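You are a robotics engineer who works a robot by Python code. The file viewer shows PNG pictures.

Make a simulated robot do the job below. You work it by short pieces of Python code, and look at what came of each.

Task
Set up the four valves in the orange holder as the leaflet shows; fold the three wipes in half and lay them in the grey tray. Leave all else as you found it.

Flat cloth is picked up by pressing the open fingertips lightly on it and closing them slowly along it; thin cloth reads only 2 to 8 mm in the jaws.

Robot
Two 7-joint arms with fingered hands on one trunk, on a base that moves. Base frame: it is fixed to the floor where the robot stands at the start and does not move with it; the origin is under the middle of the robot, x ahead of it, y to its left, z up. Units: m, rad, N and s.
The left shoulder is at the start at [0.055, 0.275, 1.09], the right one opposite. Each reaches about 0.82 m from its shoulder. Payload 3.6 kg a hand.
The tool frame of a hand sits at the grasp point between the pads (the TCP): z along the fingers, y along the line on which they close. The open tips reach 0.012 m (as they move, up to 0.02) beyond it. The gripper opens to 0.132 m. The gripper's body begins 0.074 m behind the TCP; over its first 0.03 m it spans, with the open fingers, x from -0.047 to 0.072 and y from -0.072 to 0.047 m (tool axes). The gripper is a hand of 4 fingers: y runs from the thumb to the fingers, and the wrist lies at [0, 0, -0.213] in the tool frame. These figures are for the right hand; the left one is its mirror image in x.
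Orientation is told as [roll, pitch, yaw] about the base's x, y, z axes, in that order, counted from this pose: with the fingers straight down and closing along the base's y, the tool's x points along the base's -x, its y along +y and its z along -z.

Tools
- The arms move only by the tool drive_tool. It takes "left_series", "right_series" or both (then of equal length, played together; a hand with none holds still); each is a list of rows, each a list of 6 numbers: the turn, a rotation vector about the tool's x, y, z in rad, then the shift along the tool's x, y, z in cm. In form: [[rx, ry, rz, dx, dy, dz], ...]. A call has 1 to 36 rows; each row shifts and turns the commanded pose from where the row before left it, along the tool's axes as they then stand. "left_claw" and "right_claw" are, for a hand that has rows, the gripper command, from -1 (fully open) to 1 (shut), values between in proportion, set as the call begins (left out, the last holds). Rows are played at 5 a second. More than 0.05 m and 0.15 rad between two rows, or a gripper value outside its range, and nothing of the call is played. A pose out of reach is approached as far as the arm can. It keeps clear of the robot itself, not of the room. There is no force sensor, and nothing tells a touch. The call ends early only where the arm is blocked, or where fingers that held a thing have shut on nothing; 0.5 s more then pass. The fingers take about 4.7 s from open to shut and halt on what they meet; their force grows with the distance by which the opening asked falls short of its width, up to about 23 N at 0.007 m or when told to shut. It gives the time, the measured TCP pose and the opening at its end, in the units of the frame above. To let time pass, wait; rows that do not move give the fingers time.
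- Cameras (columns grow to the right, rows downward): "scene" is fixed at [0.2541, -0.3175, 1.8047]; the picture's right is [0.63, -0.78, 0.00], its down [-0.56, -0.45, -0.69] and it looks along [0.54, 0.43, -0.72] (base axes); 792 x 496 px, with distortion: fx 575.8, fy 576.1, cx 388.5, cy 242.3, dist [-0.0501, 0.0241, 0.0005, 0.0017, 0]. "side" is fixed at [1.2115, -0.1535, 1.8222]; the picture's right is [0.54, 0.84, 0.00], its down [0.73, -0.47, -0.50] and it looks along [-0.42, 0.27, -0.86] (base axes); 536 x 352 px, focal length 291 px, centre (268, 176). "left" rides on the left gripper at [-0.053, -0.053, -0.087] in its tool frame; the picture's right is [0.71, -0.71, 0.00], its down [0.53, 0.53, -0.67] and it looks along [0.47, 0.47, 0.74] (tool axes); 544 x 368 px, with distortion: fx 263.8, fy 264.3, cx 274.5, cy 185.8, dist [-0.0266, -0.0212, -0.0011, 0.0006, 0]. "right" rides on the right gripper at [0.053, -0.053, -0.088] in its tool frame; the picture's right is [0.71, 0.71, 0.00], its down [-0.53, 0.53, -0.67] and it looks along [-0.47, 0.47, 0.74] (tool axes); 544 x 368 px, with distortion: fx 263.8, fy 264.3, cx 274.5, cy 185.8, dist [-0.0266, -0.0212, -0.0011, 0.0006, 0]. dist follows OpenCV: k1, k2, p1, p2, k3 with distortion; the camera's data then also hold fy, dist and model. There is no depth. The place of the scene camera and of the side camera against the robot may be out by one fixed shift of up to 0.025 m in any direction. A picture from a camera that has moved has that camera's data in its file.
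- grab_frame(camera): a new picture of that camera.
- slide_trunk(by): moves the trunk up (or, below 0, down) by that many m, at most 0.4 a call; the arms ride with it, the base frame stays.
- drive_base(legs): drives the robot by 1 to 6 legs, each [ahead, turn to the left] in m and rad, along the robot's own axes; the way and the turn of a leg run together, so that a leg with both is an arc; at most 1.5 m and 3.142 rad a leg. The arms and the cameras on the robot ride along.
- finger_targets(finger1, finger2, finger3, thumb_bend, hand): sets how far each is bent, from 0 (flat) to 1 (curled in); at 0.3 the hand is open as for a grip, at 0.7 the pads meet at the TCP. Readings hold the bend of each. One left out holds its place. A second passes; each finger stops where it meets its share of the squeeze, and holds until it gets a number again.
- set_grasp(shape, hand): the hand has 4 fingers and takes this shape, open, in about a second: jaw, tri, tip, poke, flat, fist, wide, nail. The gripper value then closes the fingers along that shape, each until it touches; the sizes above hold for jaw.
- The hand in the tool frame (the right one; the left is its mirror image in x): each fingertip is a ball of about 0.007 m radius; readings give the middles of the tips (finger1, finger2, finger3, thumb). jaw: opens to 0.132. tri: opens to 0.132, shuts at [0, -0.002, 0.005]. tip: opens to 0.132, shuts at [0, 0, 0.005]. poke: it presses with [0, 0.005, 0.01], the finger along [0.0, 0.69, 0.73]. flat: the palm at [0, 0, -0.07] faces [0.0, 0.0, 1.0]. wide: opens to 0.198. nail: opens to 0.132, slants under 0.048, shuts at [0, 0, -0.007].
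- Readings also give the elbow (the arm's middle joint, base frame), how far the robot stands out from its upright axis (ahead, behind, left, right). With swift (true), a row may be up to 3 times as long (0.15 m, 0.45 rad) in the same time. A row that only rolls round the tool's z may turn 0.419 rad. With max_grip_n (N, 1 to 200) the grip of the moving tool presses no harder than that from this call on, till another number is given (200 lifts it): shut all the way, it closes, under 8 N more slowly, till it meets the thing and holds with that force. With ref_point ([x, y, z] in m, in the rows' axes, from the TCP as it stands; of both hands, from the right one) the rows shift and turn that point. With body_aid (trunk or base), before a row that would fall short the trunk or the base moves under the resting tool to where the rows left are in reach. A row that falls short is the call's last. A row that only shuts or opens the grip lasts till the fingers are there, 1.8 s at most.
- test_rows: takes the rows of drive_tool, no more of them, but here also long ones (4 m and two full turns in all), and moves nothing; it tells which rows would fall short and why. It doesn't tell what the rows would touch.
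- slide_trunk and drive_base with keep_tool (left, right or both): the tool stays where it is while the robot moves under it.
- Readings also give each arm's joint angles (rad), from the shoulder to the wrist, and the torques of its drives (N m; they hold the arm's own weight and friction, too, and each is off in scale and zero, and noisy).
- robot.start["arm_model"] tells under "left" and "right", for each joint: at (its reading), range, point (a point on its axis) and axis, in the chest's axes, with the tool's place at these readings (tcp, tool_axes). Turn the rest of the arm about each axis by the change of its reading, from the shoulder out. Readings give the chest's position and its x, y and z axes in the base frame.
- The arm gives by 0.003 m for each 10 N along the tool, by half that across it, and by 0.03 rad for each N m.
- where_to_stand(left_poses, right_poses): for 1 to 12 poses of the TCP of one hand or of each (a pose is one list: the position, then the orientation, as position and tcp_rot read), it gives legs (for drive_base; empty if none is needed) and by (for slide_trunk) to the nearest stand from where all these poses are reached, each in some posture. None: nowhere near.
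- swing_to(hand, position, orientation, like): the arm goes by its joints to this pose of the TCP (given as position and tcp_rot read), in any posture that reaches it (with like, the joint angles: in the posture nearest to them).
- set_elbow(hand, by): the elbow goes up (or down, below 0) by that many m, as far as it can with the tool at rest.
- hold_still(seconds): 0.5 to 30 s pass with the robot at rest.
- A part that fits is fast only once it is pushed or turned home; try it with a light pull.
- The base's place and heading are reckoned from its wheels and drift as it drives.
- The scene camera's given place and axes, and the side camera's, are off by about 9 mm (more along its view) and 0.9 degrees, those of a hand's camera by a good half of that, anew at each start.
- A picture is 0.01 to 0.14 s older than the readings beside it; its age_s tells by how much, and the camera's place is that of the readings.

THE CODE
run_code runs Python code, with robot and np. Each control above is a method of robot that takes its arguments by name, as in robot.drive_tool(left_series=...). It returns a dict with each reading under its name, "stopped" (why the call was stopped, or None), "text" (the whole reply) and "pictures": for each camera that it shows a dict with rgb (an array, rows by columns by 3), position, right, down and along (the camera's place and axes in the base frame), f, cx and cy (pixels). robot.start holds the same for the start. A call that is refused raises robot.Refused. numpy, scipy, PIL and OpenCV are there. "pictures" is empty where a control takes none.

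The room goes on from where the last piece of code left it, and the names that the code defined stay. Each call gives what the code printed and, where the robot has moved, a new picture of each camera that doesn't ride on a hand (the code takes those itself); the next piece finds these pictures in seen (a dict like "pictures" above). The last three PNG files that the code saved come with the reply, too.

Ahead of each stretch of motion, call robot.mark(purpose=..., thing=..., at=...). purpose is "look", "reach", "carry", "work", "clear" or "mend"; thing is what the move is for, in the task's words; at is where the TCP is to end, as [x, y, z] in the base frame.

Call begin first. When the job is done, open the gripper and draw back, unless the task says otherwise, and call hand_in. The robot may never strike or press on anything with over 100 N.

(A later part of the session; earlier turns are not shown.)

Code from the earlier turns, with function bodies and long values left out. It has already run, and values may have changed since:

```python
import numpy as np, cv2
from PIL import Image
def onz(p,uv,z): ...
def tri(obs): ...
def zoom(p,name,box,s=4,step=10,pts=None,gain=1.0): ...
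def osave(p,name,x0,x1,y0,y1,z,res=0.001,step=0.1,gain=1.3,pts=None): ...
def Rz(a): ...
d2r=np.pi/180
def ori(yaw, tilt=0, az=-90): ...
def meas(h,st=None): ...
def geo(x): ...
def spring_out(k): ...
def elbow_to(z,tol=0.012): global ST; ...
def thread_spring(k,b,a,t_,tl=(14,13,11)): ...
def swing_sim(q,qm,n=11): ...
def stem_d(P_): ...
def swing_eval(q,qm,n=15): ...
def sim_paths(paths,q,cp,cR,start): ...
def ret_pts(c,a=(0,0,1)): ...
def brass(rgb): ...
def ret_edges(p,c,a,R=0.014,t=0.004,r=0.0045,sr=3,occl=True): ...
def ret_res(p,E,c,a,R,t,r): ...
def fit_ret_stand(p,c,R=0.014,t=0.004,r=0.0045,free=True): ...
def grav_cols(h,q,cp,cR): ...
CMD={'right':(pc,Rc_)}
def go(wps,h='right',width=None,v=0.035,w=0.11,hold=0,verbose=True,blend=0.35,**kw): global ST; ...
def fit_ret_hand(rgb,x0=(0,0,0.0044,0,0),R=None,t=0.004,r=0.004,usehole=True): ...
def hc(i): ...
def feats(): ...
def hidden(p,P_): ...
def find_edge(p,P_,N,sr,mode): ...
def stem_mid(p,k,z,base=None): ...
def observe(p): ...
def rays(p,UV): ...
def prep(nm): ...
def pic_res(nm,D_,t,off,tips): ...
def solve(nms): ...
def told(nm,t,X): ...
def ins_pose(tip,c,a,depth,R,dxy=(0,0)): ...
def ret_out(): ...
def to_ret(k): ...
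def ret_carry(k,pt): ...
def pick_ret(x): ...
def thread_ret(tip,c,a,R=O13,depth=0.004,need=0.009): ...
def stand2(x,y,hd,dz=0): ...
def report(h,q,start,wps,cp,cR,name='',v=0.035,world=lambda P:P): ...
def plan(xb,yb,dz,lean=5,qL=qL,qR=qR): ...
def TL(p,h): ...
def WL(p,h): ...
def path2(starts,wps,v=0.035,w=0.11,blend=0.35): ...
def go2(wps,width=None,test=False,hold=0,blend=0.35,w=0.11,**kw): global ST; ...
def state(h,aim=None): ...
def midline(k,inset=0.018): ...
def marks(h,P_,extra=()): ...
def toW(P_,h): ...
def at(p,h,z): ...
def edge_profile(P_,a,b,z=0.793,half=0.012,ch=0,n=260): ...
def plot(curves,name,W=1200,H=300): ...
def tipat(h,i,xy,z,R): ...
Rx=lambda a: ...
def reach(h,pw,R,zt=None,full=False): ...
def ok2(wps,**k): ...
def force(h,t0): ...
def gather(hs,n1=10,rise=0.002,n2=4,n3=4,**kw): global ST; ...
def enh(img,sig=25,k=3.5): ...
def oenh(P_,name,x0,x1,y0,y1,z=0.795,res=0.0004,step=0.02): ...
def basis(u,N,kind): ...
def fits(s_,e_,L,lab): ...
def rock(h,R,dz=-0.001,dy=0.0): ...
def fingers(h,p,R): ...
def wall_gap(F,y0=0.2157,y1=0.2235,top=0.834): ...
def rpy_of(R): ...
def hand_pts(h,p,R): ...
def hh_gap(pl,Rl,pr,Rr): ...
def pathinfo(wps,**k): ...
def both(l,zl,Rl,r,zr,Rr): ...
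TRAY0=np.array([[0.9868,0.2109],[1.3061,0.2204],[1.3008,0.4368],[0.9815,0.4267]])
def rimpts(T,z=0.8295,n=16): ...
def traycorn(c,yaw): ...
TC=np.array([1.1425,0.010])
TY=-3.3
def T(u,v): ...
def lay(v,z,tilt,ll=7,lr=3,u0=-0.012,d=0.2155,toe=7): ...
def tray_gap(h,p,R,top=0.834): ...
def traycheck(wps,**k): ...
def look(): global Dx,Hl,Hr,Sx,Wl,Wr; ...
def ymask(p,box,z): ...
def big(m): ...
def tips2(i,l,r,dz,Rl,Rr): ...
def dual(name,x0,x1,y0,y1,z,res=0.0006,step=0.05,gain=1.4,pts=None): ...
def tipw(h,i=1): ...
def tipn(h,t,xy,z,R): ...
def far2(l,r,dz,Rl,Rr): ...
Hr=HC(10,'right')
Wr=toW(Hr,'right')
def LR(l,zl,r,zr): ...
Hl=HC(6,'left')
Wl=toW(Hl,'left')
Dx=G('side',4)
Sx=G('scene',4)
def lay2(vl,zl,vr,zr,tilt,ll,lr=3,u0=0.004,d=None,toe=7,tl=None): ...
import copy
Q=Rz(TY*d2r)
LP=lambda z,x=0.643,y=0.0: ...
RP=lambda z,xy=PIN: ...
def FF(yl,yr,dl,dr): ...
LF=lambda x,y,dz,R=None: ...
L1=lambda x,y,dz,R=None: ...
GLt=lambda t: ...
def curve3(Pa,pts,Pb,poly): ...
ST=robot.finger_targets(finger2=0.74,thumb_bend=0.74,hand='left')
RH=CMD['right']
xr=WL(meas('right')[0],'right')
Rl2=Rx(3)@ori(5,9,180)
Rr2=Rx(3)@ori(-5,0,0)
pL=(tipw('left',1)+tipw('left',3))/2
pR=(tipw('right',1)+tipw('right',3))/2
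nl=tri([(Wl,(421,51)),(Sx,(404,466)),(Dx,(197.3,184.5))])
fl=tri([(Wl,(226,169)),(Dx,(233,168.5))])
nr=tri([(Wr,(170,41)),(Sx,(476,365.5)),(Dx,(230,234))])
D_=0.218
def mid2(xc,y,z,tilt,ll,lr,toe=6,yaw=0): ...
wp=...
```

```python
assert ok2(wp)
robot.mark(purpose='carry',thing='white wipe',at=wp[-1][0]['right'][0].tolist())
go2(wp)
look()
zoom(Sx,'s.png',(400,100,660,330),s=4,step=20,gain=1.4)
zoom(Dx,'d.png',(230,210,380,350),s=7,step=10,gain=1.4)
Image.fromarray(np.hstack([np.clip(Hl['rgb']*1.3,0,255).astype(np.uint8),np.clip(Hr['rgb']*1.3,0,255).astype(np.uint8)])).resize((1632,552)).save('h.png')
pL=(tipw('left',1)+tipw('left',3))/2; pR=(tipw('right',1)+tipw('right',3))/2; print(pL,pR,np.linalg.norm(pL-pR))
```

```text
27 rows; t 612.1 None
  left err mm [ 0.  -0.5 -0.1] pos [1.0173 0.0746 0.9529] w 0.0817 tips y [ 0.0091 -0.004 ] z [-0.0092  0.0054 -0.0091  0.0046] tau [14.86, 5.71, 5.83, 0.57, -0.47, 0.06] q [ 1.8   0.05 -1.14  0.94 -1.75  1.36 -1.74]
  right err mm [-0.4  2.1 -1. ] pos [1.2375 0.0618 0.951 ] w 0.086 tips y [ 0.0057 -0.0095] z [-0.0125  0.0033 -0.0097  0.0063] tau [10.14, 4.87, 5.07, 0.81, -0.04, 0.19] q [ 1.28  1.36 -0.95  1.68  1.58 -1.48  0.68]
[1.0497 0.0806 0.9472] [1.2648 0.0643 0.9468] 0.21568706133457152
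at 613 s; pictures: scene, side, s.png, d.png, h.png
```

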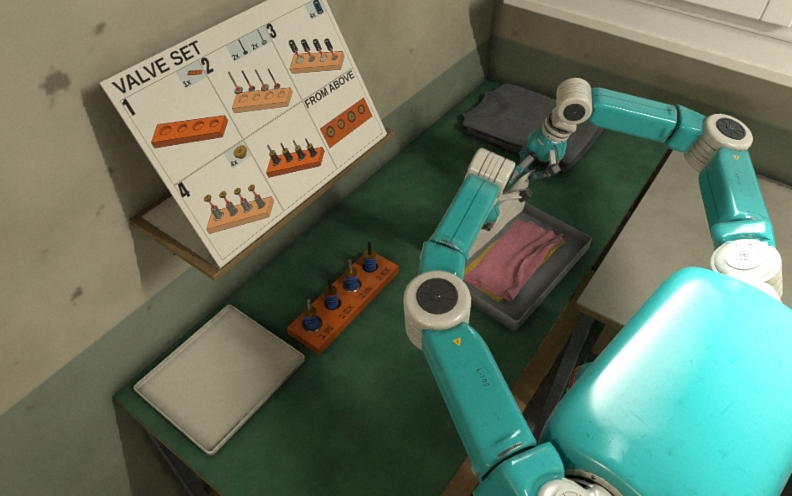

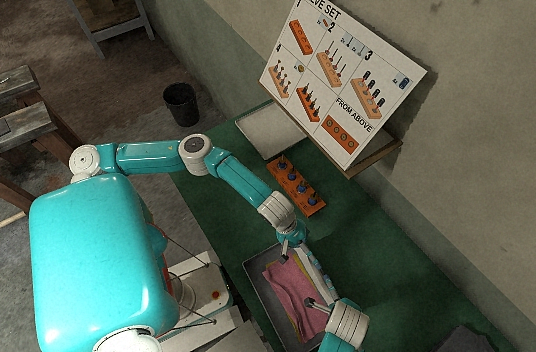

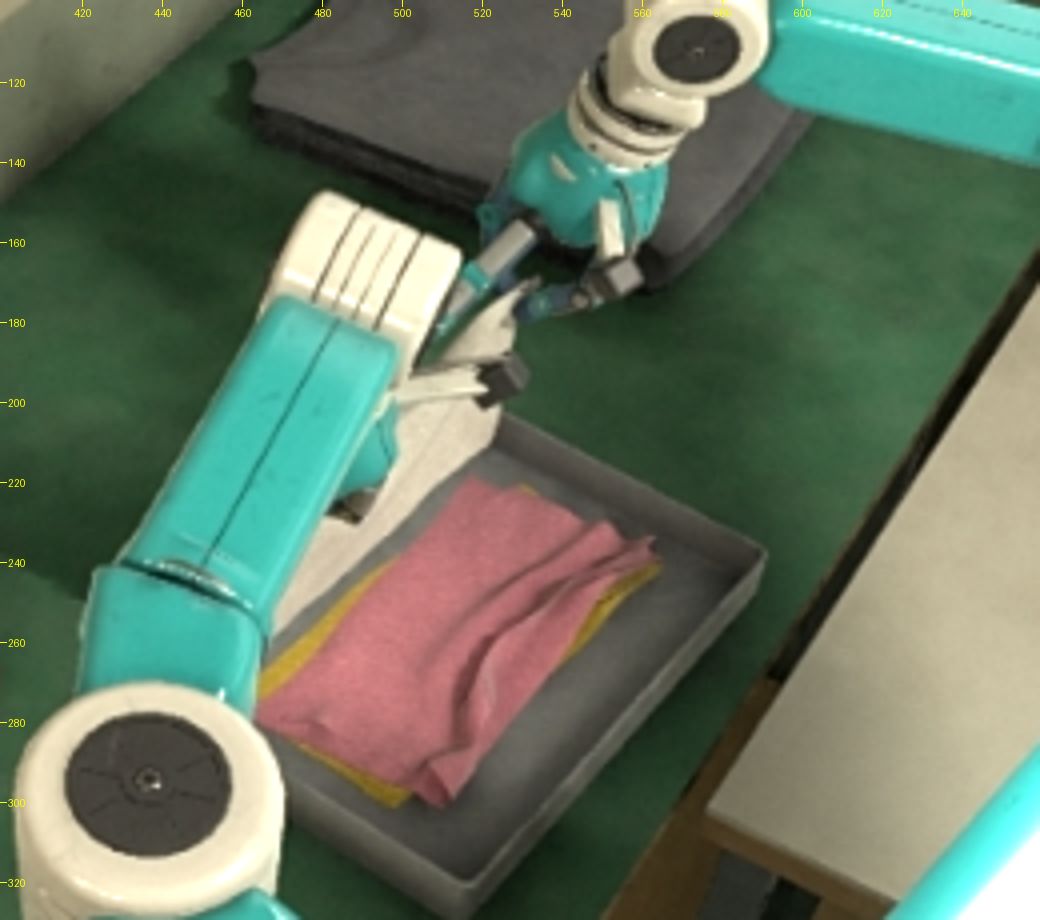

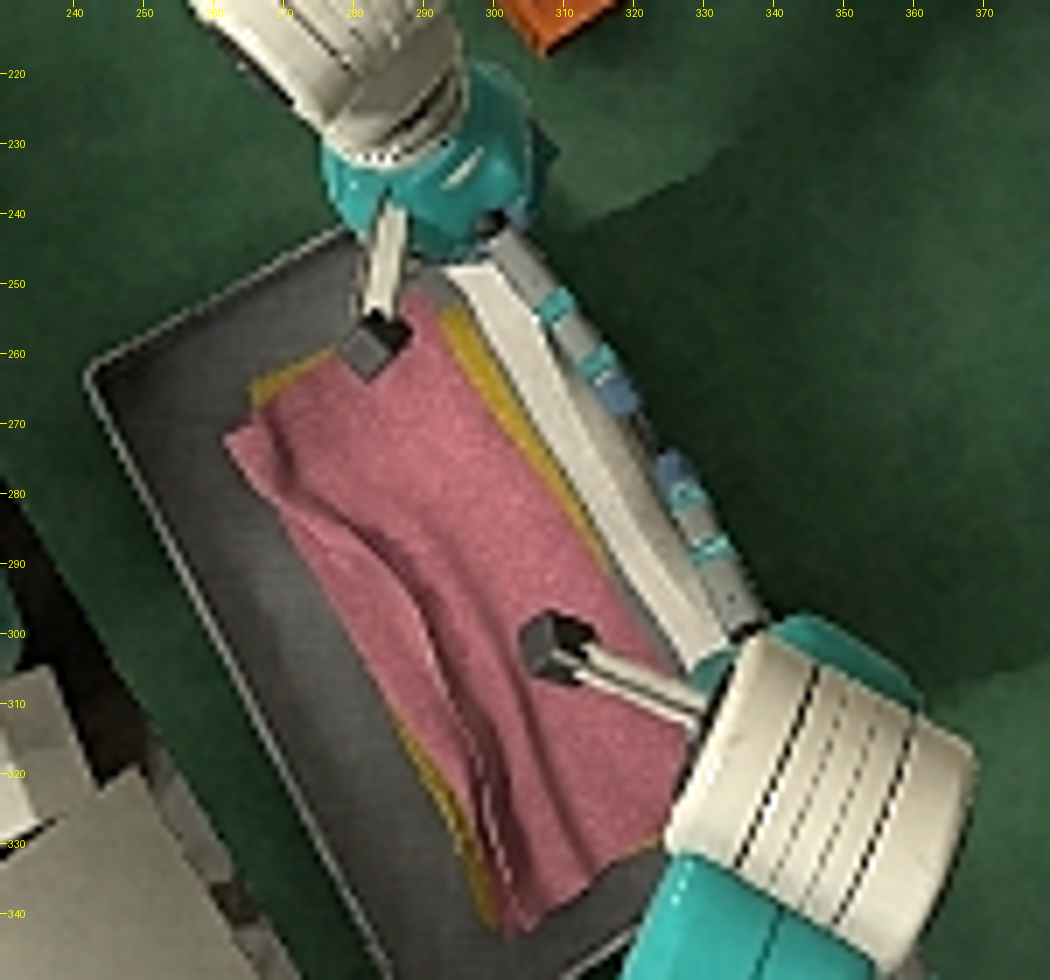

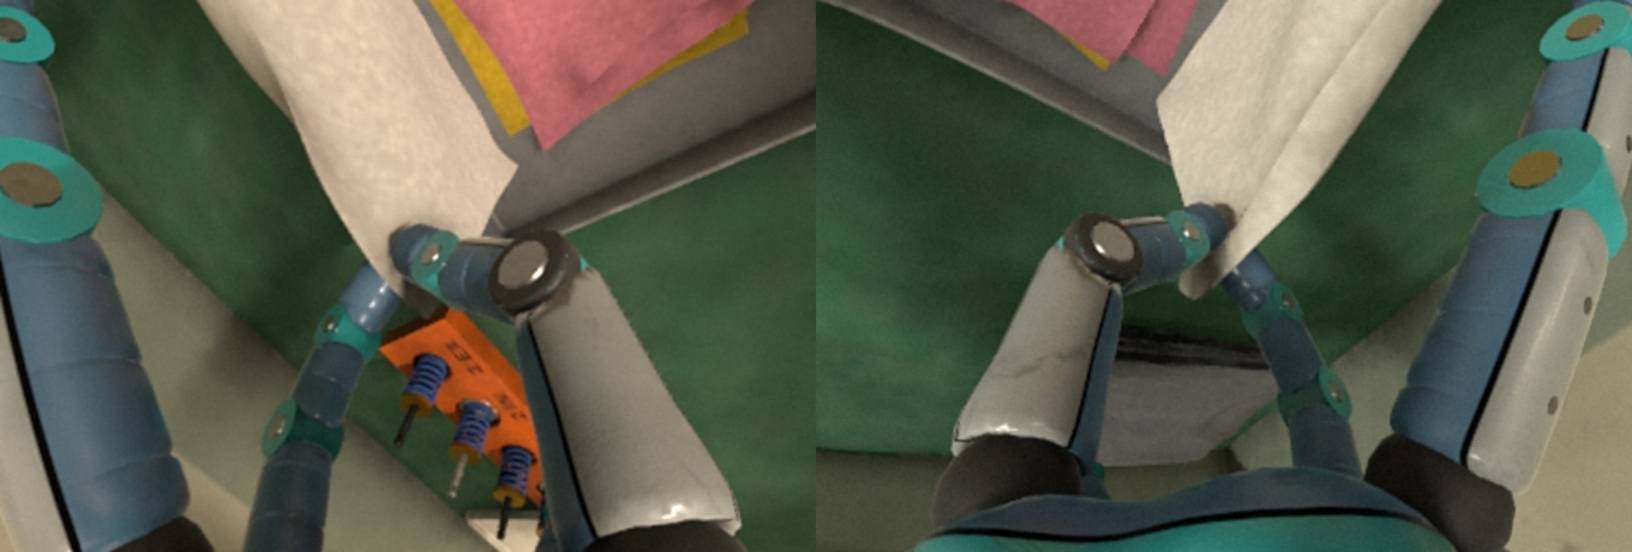

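```python
X=tri([(Wr,(227,67)),(Sx,(523.5,208))]); print(X,(X[0][:2]-TC)@Q[:2,:2])
for z in (0.82,0.83,0.84):
    q=onz(Wl,(345,110),z); print(z,q,(q[:2]-TC)@Q[:2,:2])
for uv in [(310,278),(320,293),(300,262)]: 
    q=onz(Dx,uv,0.82); print(uv,(q[:2]-TC)@Q[:2,:2])
D_=0.219
wp=[(lay2(0.070,0.934,0.070,0.934,16,17,u0=0.011),0.011),(lay2(0.060,0.917,0.060,0.917,17,17,u0=0.011),0.009),(lay2(-0.040,0.832,-0.041,0.832,22,9,u0=0.011,toe=8,tl=24),0.011)]
traycheck(wp,blend=0.25); P=pathinfo(wp,blend=0.25); print(ok2(wp,blend=0.25))
```

```text
(array([1.2704, 0.0601, 0.8427]), [0.0004, 0.0004]) [0.1248 0.0573]
0.82 [1.0258 0.0839 0.82  ] [-0.1208  0.067 ]
0.83 [1.028  0.0803 0.83  ] [-0.1183  0.0636]
0.84 [1.0303 0.0767 0.84  ] [-0.1159  0.0601]
(310, 278) [-0.0083  0.0644]
(320, 293) [0.0462 0.0668]
(300, 262) [-0.0683  0.0636]
left [0.094, 0.087, 0.078, 0.07, 0.063, 0.057, 0.052, 0.047, 0.043, 0.038, 0.034, 0.031, 0.028, 0.025, 0.024, 0.024, 0.022, 0.014, 0.012] ('thumb', 0.012)
right [0.107, 0.1, 0.092, 0.085, 0.078, 0.071, 0.065, 0.06, 0.054, 0.049, 0.044, 0.04, 0.036, 0.033, 0.031, 0.029, 0.02, 0.012, 0.011] ('thumb', 0.011)
19 rows; dist [0.218 0.218 0.219 0.219 0.219 0.219 0.219 0.219 0.219 0.219 0.219 0.219 0.219 0.219 0.219 0.219 0.219 0.219 0.219] 
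 gap [0.018, 0.018, 0.019, 0.019, 0.019, 0.019, 0.018, 0.018, 0.017, 0.017, 0.017, 0.016, 0.016, 0.015, 0.015, 0.014, 0.014, 0.013, 0.013]
True
at 613 s; pictures: scene, side
```

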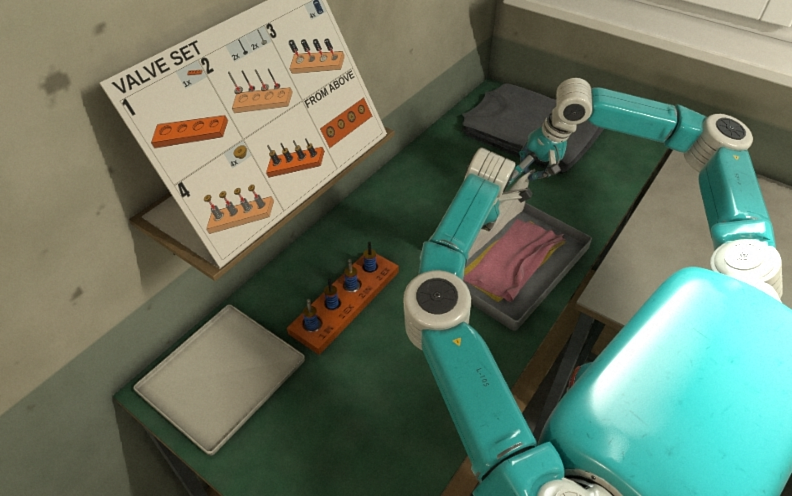

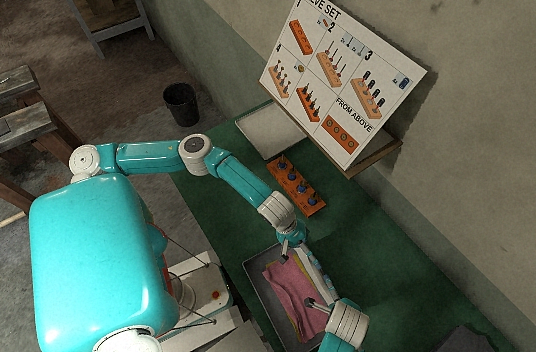

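```python
wp=[(lay2(0.073,0.934,0.075,0.930,16,17,u0=0.011),0.011),(lay2(0.064,0.917,0.066,0.912,17,17,u0=0.011),0.009),(lay2(-0.040,0.833,-0.039,0.832,22,9,u0=0.011,toe=8,tl=24),0.011)]
assert ok2(wp,blend=0.25)
robot.mark(purpose='carry',thing='white wipe',at=wp[-1][0]['right'][0].tolist())
go2(wp,blend=0.25)
look()
osave(Dx,'o.png',0.96,1.33,-0.12,0.14,0.808,0.0004,0.05,1.3)
zoom(Sx,'s.png',(420,140,640,340),s=4,step=20,gain=1.3)
Image.fromarray(np.hstack([np.clip(Hl['rgb']*1.2,0,255).astype(np.uint8),np.clip(Hr['rgb']*1.2,0,255).astype(np.uint8)])).resize((1632,552)).save('h.png')
```

```text
19 rows; t 617.0 None
  left err mm [ 0.3 -0.8 -0.3] pos [ 1.012  -0.0275  0.8327] w 0.0817 tips y [ 0.0091 -0.004 ] z [-0.0092  0.0054 -0.0091  0.0046] tau [13.12, 3.64, 6.78, 0.31, -0.59, 0.17] q [ 1.67 -0.02 -1.39  1.37 -2.06  1.38 -1.2 ]
  right err mm [-0.6  2.  -0.8] pos [ 1.2329 -0.0372  0.8312] w 0.086 tips y [ 0.0057 -0.008 ] z [-0.0125  0.0033 -0.0097  0.006 ] tau [7.46, 7.1, 4.79, 0.3, 0.03, 0.06] q [ 0.85  1.63 -0.97  2.17  1.29 -1.    0.95]
at 618 s; pictures: scene, side, o.png, s.png, h.png
```

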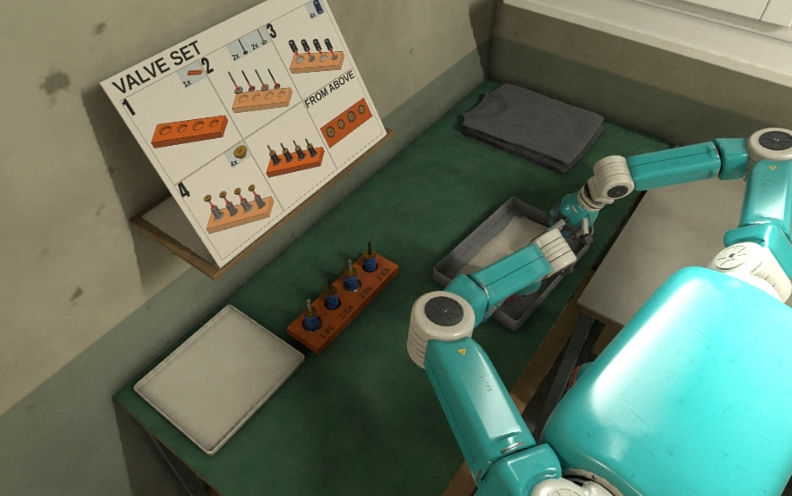

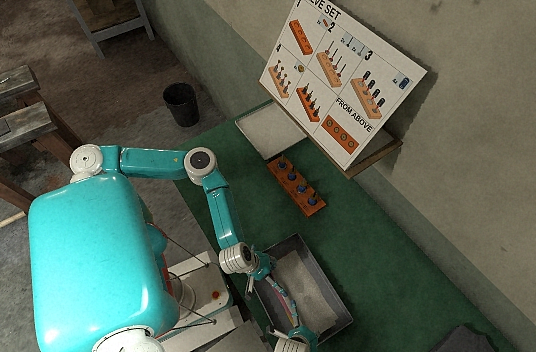

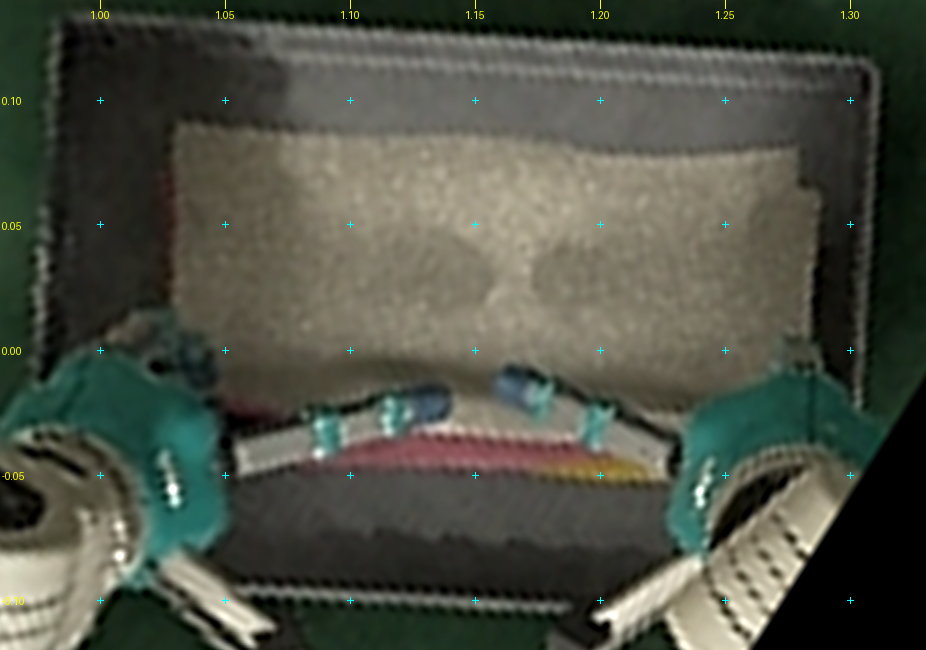

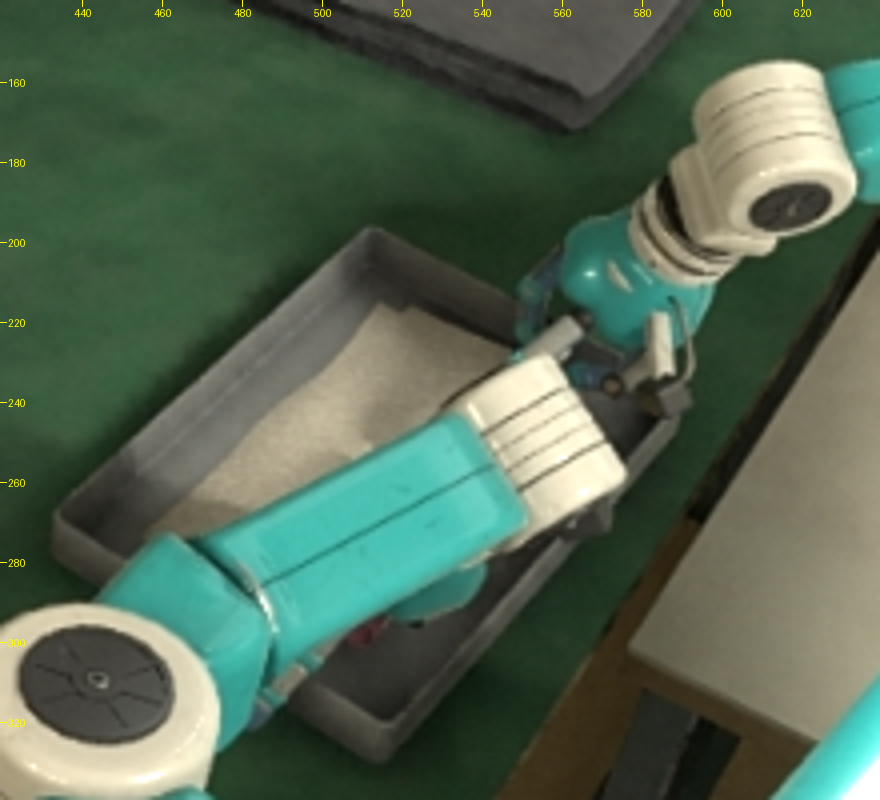

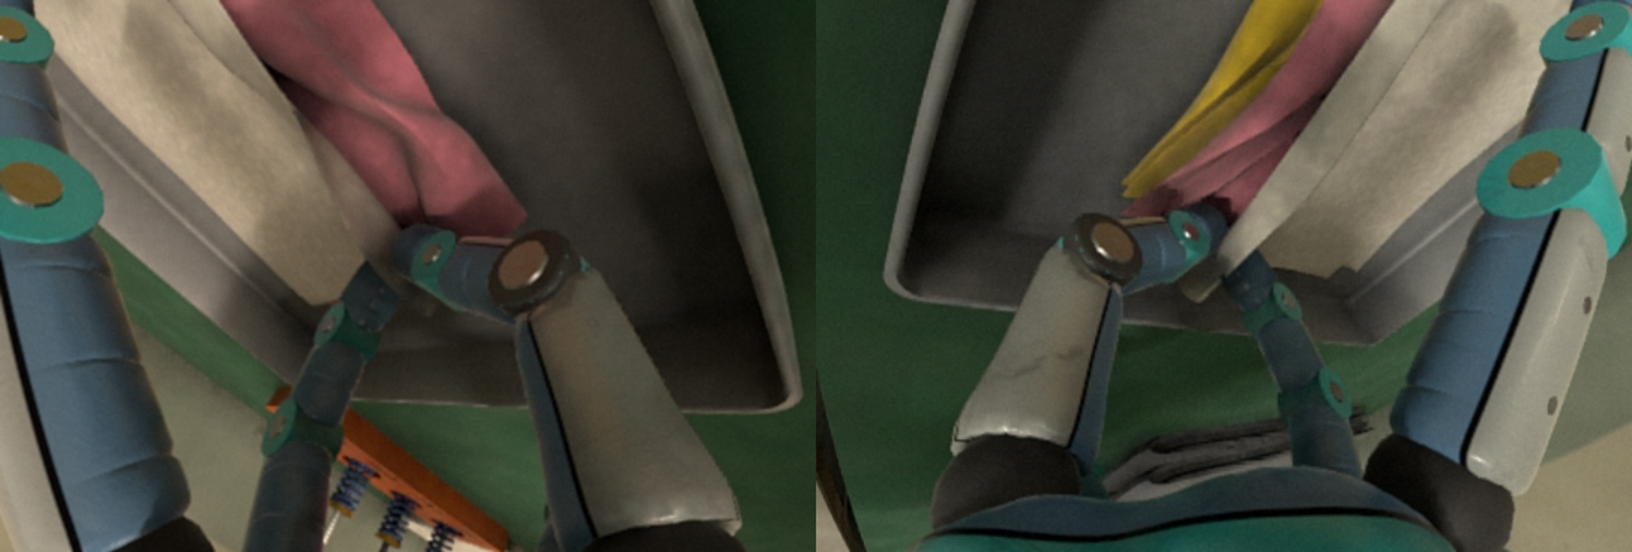

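```python
wp=[(lay2(-0.041,0.833,-0.040,0.832,21,9,u0=0.011,toe=8,tl=23),0.0008),(lay2(-0.043,0.835,-0.042,0.834,10,9,u0=0.011,toe=8,tl=13,d=0.221),0.003)]
P=pathinfo(wp,blend=0.2,w=0.04)
sv={h:copy.deepcopy(ST[h+'_fingertips']) for h in ('left','right')}
mg=1
for h in ('left','right'):
    g=[]
    for k,(p,R) in enumerate(P[h]):
        r=min(0.032,0.008+0.004*(k+1)); ST[h+'_fingertips'][3]=[0,-r,0.005]; ST[h+'_fingertips'][1]=[0,r,0.005]
        g.append(tray_gap(h,p,R)[1])
    ST[h+'_fingertips']=sv[h]; print(h,g); mg=min(mg,min(g))
assert mg>0.003 and ok2(wp,blend=0.2,w=0.04)
robot.mark(purpose='clear',thing='white wipe',at=wp[-1][0]['right'][0].tolist())
go2(wp,blend=0.2,w=0.04,width=0.046,hold=1)
look()
osave(Dx,'o.png',0.96,1.33,-0.12,0.14,0.808,0.0004,0.05,1.3)
zoom(Hl,'hl.png',(0,0,400,280),s=2.6,step=20,gain=1.5)
zoom(Hr,'hr.png',(144,0,544,280),s=2.6,step=20,gain=1.5)
```

```text
8 rows; dist [0.219 0.219 0.219 0.22  0.22  0.221 0.221 0.221] 
 gap [0.014, 0.014, 0.014, 0.014, 0.015, 0.015, 0.016, 0.016]
left [0.01, 0.008, 0.008, 0.007, 0.006, 0.004, 0.005, 0.005]
right [0.011, 0.01, 0.009, 0.009, 0.008, 0.006, 0.007, 0.007]
8 rows; t 619.6 None
  left err mm [ 0.4 -0.6 -0.4] pos [ 1.011  -0.0303  0.8346] w 0.0476 tips y [ 0.0307 -0.0302] z [-0.0092  0.0044 -0.0091  0.0047] tau [12.99, 3.06, 6.32, 0.98, -0.48, 0.24] q [ 1.64 -0.02 -1.31  1.26 -1.89  1.39 -1.34]
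  right err mm [-1.4  2.  -0.6] pos [ 1.2329 -0.0402  0.8334] w 0.0471 tips y [ 0.0293 -0.03  ] z [-0.0102  0.0052 -0.0097  0.0051] tau [7.92, 7.2, 4.72, 0.42, 0.05, 0.03] q [ 0.94  1.53 -0.98  2.04  1.5  -1.23  0.83]
at 620 s; pictures: scene, side, o.png, hl.png, hr.png
```

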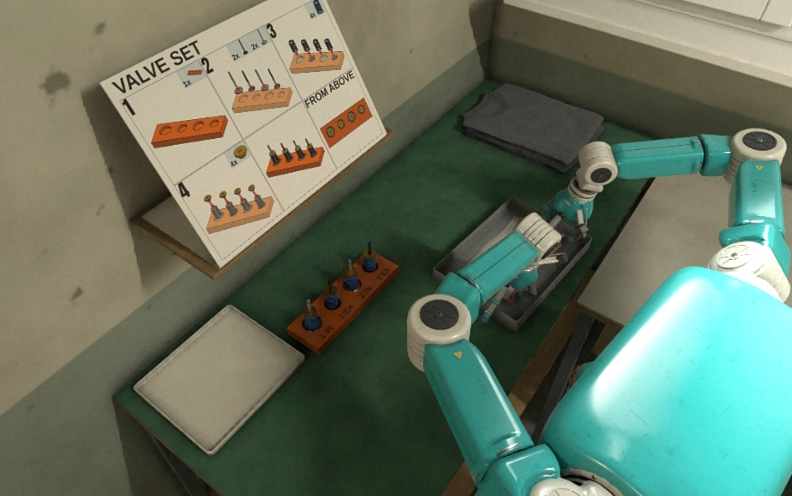

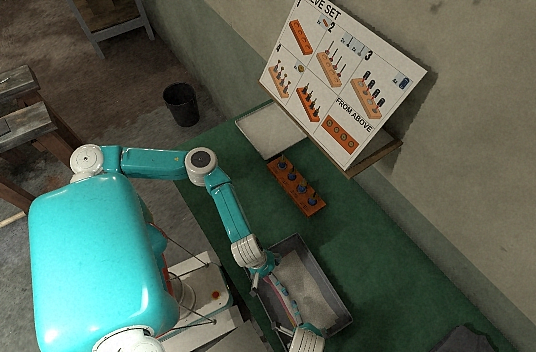

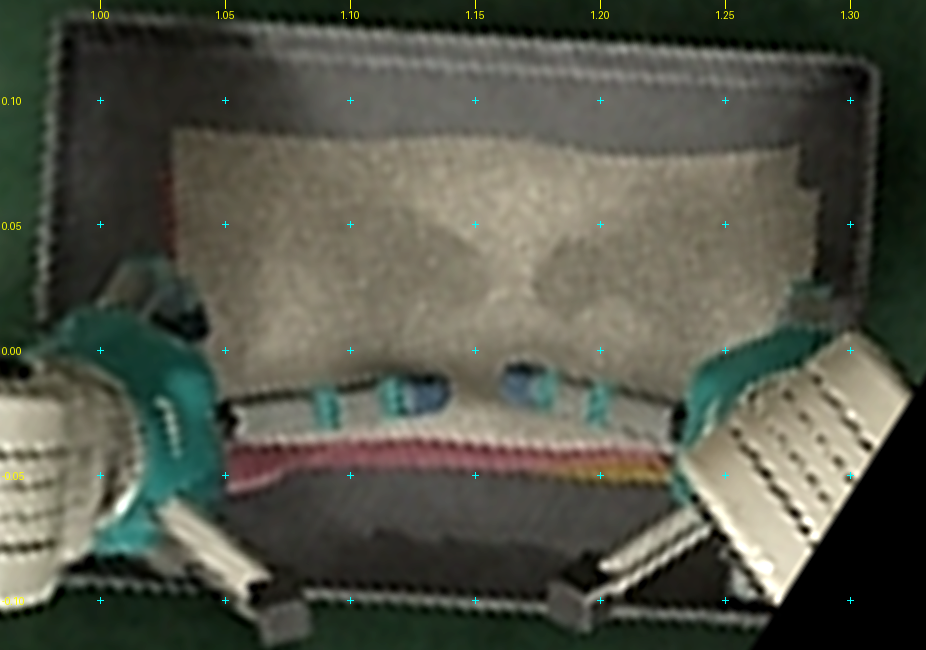

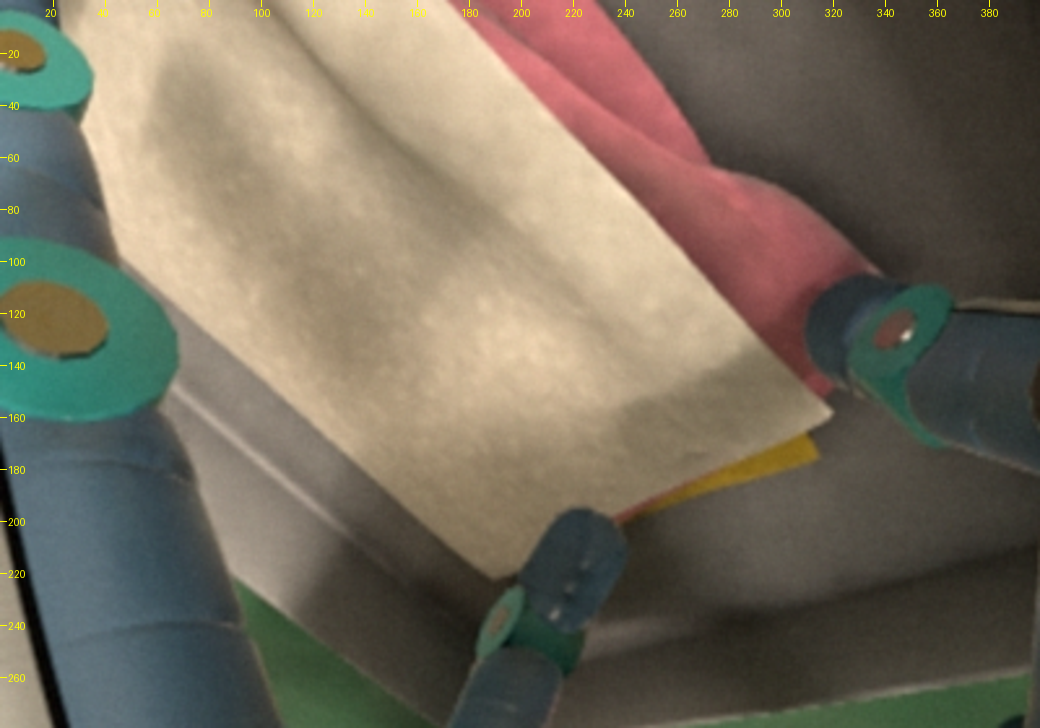

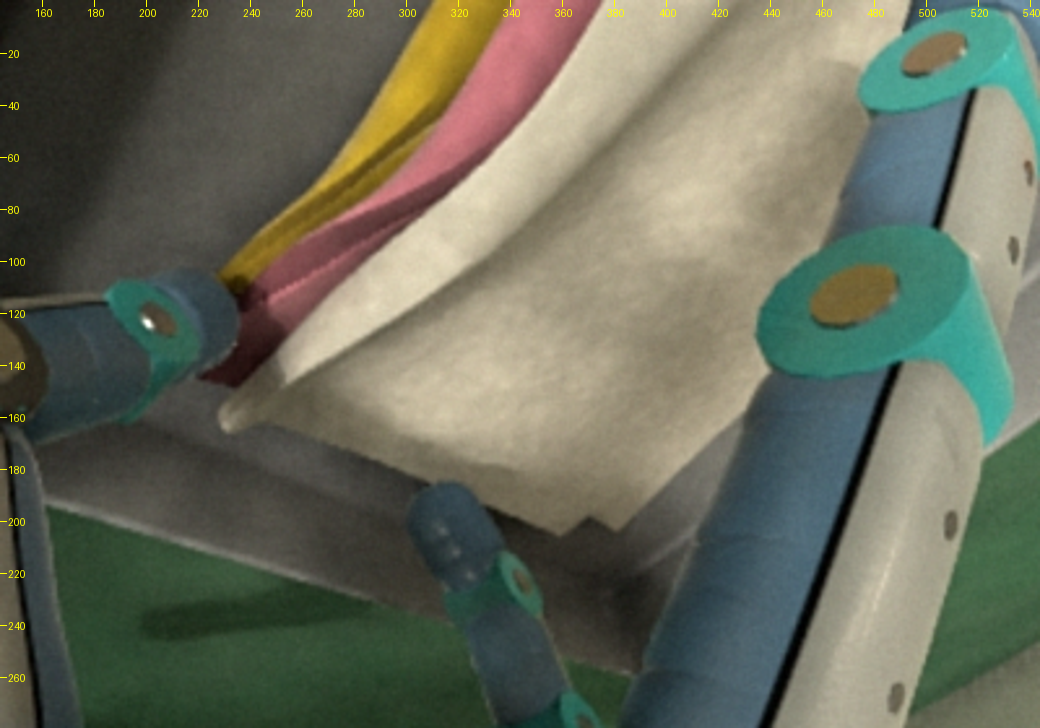

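```python
pl,Rl_=CMD['left']; pr,Rr_=CMD['right']
RPs=lambda yaw,t:Rz(yaw*d2r)@Rx(t)@ori(0,0)
wp=[({'left':(pl+[-0.003,0.002,0.035],Rl_),'right':(pr+[0,0.002,0.035],Rr_)},0.015),
    ({'left':(pl+[-0.07,0.0,0.085],Rx(8)@ori(5,7,180)),'right':(pr+[-0.02,-0.02,0.06],RPs(-8,10))},0.03),
    ({'left':(at([0.78,-0.01,0.8],'left',0.95),Rx(3)@ori(2,3,180)),'right':(at(np.r_[T(0.02,-0.115),0.8],'right',0.885),RPs(TY,9))},0.035),
    ({'left':(at([0.60,-0.01,0.8],'left',0.98),ori(0,0)),'right':(at(np.r_[T(0,-0.127),0.8],'right',0.868),RPs(TY,9))},0.035)]
traycheck(wp); P=pathinfo(wp); go2(wp,test=True)
print('side table top',tri([(Sx,(577,303)),(Dx,(213,325))]))
```

```text
left [0.008, 0.012, 0.021, 0.034, 0.048, 0.057, 0.071, 0.091, 0.109, 0.117, 0.132, 0.154, 0.179, 0.207, 0.237, 0.268, 0.297, 0.313, 0.316] ('thumb', 0.008)
right [0.009, 0.013, 0.022, 0.031, 0.036, 0.039, 0.041, 0.04, 0.038, 0.039, 0.041, 0.044, 0.043, 0.039, 0.036, 0.032, 0.028, 0.027, 0.026] ('thumb', 0.009)
19 rows; dist [0.221 0.222 0.223 0.229 0.244 0.261 0.281 0.301 0.322 0.344 0.366 0.389 0.417 0.447 0.479 0.51  0.538 0.554 0.557] 
 gap [0.019, 0.019, 0.021, 0.027, 0.042, 0.061, 0.081, 0.103, 0.126, 0.148, 0.171, 0.195, 0.222, 0.251, 0.28, 0.31, 0.338, 0.353, 0.356]
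left 19 rows margins [1.28 0.39 1.26 0.37 0.97 0.23 1.17] maxj2 1.30 minj4 1.27 shelf 0.201
right 19 rows margins [1.86 0.98 1.59 0.03 1.3  0.52 1.71] maxj2 1.59 minj4 2.04 shelf 0.374
every row is in reach
left fingertips at the last pose, as now bent (base frame): [[0.666, -0.017, 0.989], [0.57, 0.013, 0.975], [0.474, -0.016, 0.989], [0.57, -0.047, 0.975]]
right fingertips at the last pose, as now bent (base frame): [[1.011, -0.115, 0.877], [1.11, -0.089, 0.867], [1.203, -0.127, 0.877], [1.106, -0.148, 0.858]]
side table top (array([ 1.0831, -0.2122,  0.8569]), [0.0425, 0.0425])
at 620 s; pictures: scene, side
```

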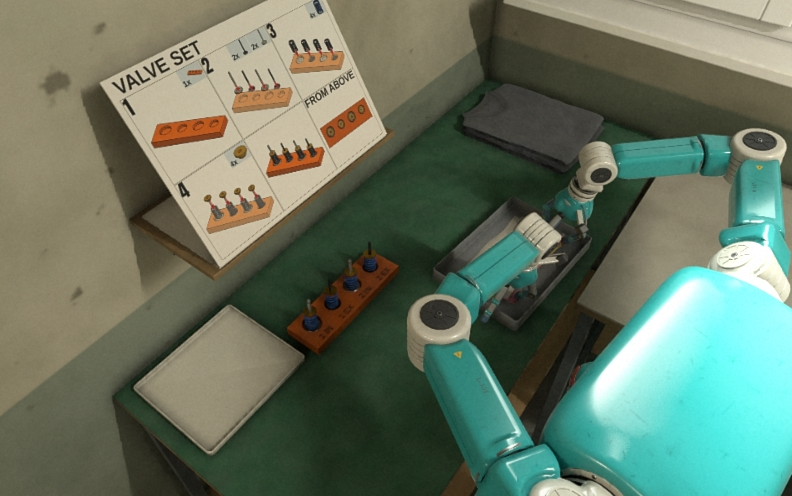

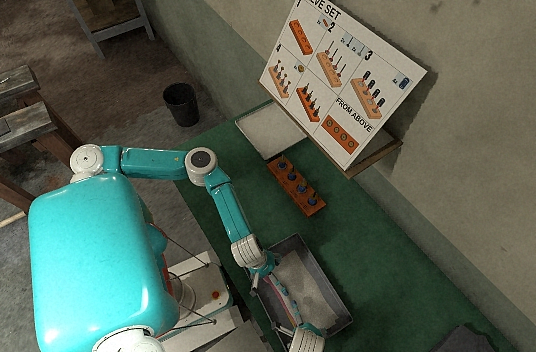

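```python
wp=[({'left':(pl+[-0.003,0.002,0.035],Rl_),'right':(pr+[0,0.002,0.035],Rr_)},0.015),
    ({'left':(pl+[-0.07,0.0,0.085],Rx(8)@ori(5,7,180)),'right':(pr+[-0.02,-0.02,0.06],RPs(-8,8))},0.03),
    ({'left':(at([0.78,-0.01,0.8],'left',0.95),Rx(3)@ori(2,3,180)),'right':(at(np.r_[T(0.02,-0.115),0.8],'right',0.885),RPs(TY,3))},0.035),
    ({'left':(at([0.60,-0.01,0.8],'left',0.98),ori(0,0)),'right':(at(np.r_[T(0,-0.128),0.8],'right',0.868),RPs(TY,3))},0.035)]
assert ok2(wp)
robot.mark(purpose='reach',thing='grey tray',at=at(np.r_[T(0,-0.128),0.8],'right',0.823).tolist())
go2(wp,width={'left':0.132})
look()
osave(Dx,'o.png',0.96,1.33,-0.14,0.14,0.808,0.0004,0.05,1.3)
zoom(Sx,'s.png',(420,170,620,340),s=5,step=20,gain=1.4)
zoom(Hr,'hr.png',(0,0,544,368),s=2,step=20,gain=1.4)
```

```text
19 rows; t 623.7 None
  left err mm [ 0.1 -0.7  0.7] pos [ 0.5699 -0.0167  0.9807] w 0.132 tips y [ 0.0726 -0.0735] z [-0.0092  0.0045 -0.0091  0.0058] tau [10.49, 4.39, 6.01, -1.0, -0.35, 0.28] q [ 1.36  1.29 -0.85  2.14 -1.3   1.79 -1.83]
  right err mm [-1.3  1.6 -0.8] pos [ 1.1074 -0.1205  0.8672] w 0.0471 tips y [ 0.0293 -0.03  ] z [-0.0102  0.0052 -0.0097  0.0051] tau [8.82, 4.24, 4.41, 0.46, 0.1, -0.03] q [ 1.11  1.34 -0.97  2.4   1.53 -1.55  1.24]
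at 624 s; pictures: scene, side, o.png, s.png, hr.png
```

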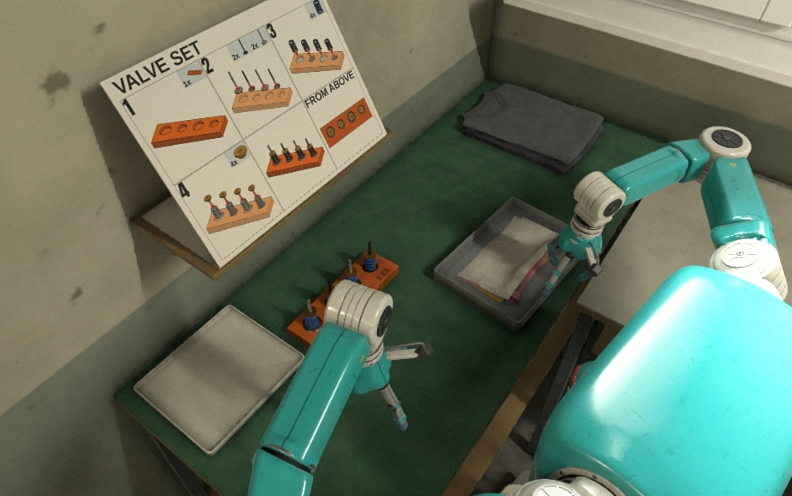

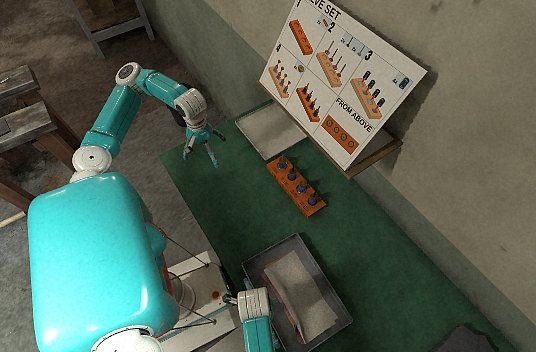

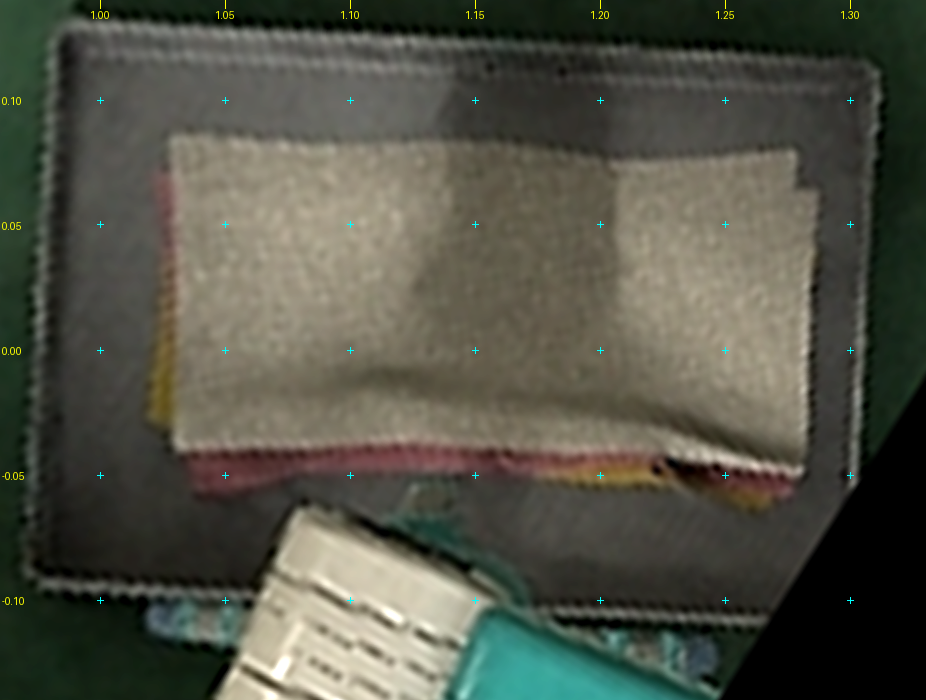

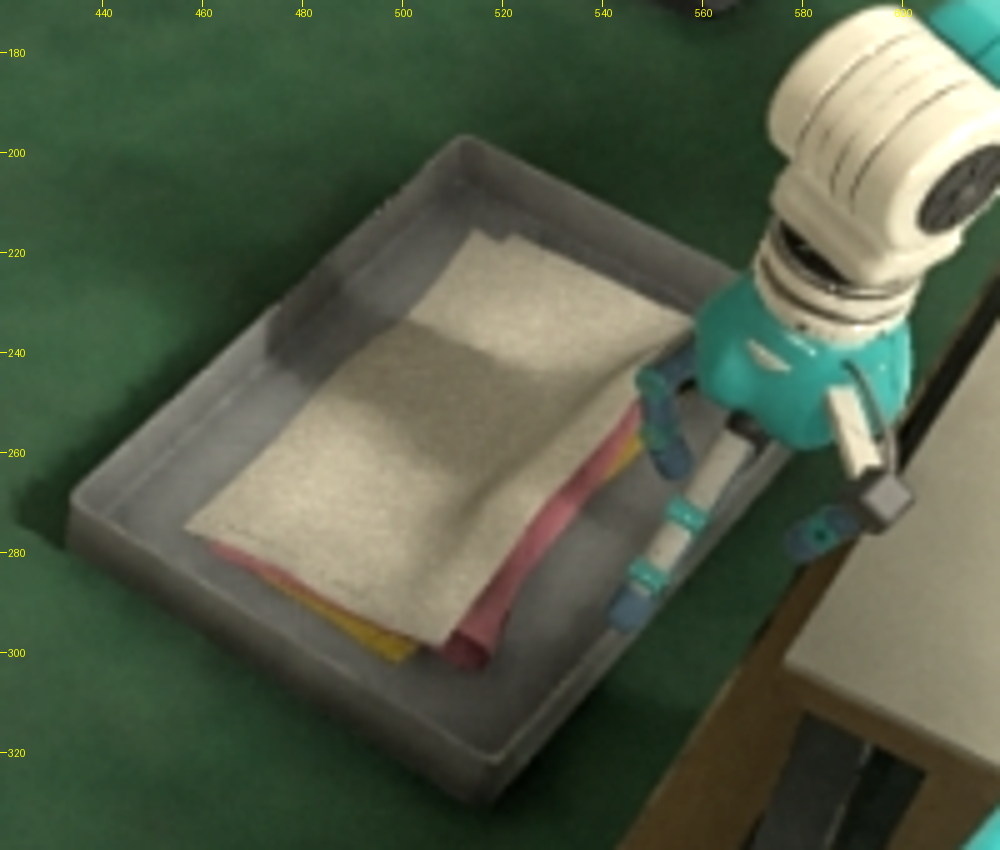

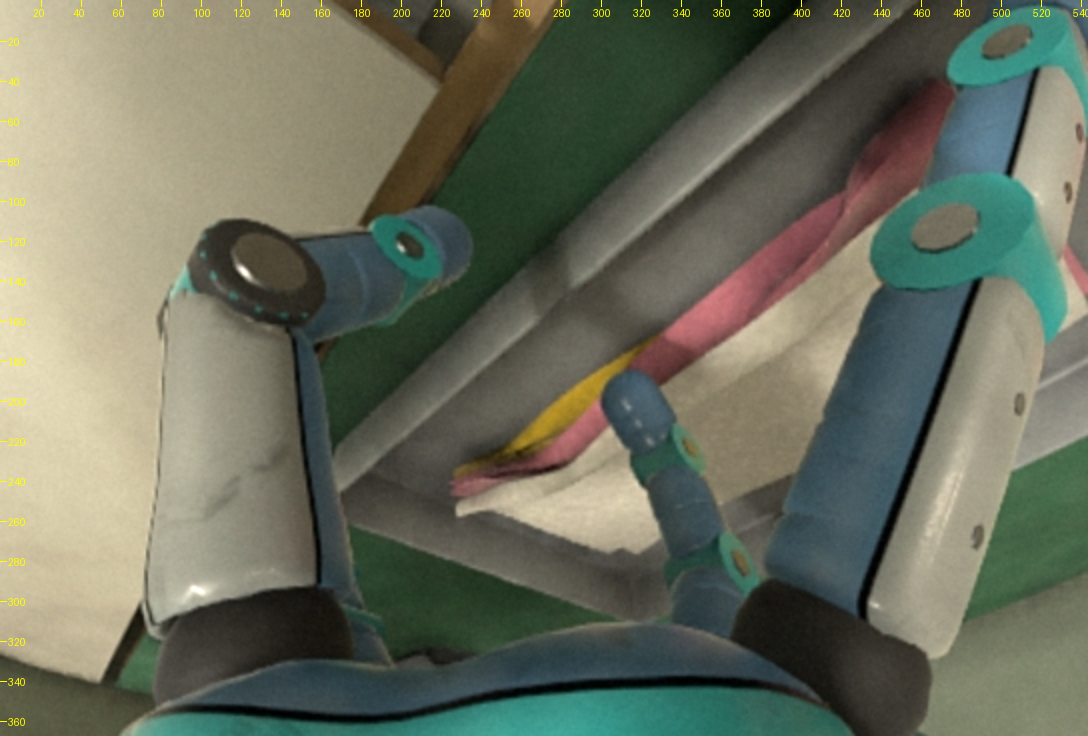

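```python
ST=robot.finger_targets(finger1=0.3,finger2=0.02,finger3=0.3,thumb_bend=0.62,hand='right')
print(ST['right_fingertips'],ST['right_bend'])
def PU(y,yaw,t,z=0.824,x=None):
    f=(y+0.099)/0.3127; xw=1.136+0.0105*np.clip(f,0,1)
    n=Rz(yaw*d2r)[:2,1]; c=np.array([xw,y])-n*0.009
    return {'right':(at(np.r_[c,0.8],'right',z),RPs(yaw,t))}
wp=[(PU(-0.110,TY,3),0.014),(PU(-0.09,TY,3),0.007),(PU(0.0,-2.0,7),0.016),(PU(0.10,0.2,12),0.018),(PU(0.185,1.6,17),0.014)]
go2(wp,test=True,blend=0.25); print(reach('right',[1.1465,0.207,0.82],RPs(1.7,17),0.824,True))
print(np.mean(TRAY0[:2],axis=0))
```

```text
[[0.0733, -0.0007, 0.005], [-0.0006, 0.0758, 0.0003], [-0.076, -0.0001, 0.0033], [-0.0003, -0.0198, 0.0058]] [0.29, 0.28, 0.27, 0.61]
right 26 rows margins [1.7  1.21 1.48 0.11 1.34 0.47 1.76] maxj2 1.35 minj4 1.29 shelf 0.183
every row is in reach
right fingertips at the last pose, as now bent (base frame): [[1.043, 0.173, 0.818], [1.115, 0.246, 0.846], [1.192, 0.176, 0.82], [1.117, 0.156, 0.813]]
every row is in reach
[1.1464 0.2157]
at 625 s; pictures: scene, side
```

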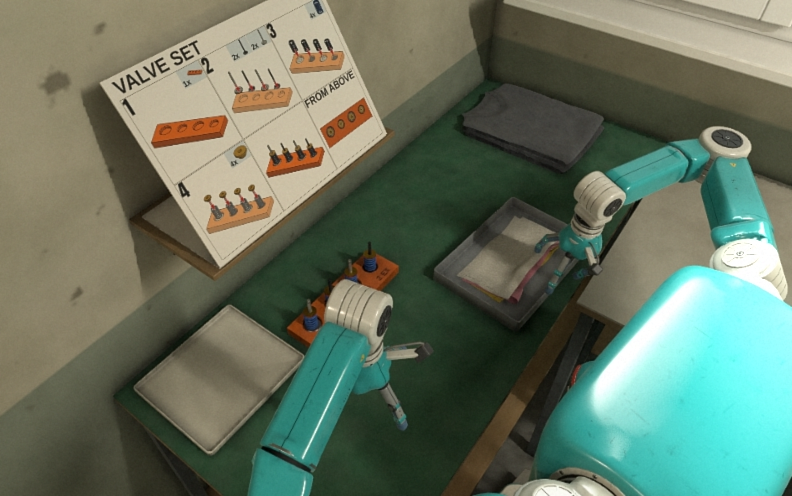

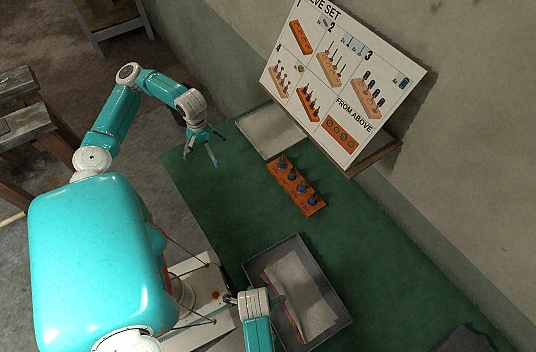

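```python
r=robot.grab_frame(camera='right'); print([k for k in r][:40]); print(r.get('right_bend'),r.get('right_fingertips'))
```

```text
['stopped', 'text', 'taken', 'pictures']
None None
at 625 s; pictures: none, as the robot has not moved
```

```python
wp=[(PU(-0.111,TY,3,0.848),0.008)]
assert ok2(wp,blend=0.2)
go2(wp,blend=0.2); print(ST['right_fingertips'],ST['right_bend'])
look()
zoom(Hr,'hr.png',(0,0,544,368),s=2,step=20,gain=1.4)
osave(Wr,'o.png',1.0,1.3,-0.16,0.0,0.8295,0.0004,0.02,1.5,pts=[tipw('right',0),tipw('right',2)])
```

```text
4 rows; t 626.3 None
  right err mm [-1.1  2.1 -0.6] pos [ 1.108  -0.1222  0.8474] w 0.0598 tips y [ 0.0978 -0.0183] z [ 0.005  -0.0099  0.0047  0.0042] tau [8.49, 4.87, 3.97, 0.98, 0.07, -0.03] q [ 1.07  1.33 -1.    2.4   1.47 -1.52  1.25]
[[0.0733, -0.0007, 0.005], [0.0004, 0.0978, -0.0099], [-0.0735, -0.0001, 0.0047], [0.0002, -0.0183, 0.0042]] [0.3, 0.02, 0.3, 0.63]
at 626 s; pictures: scene, side, hr.png, o.png
```

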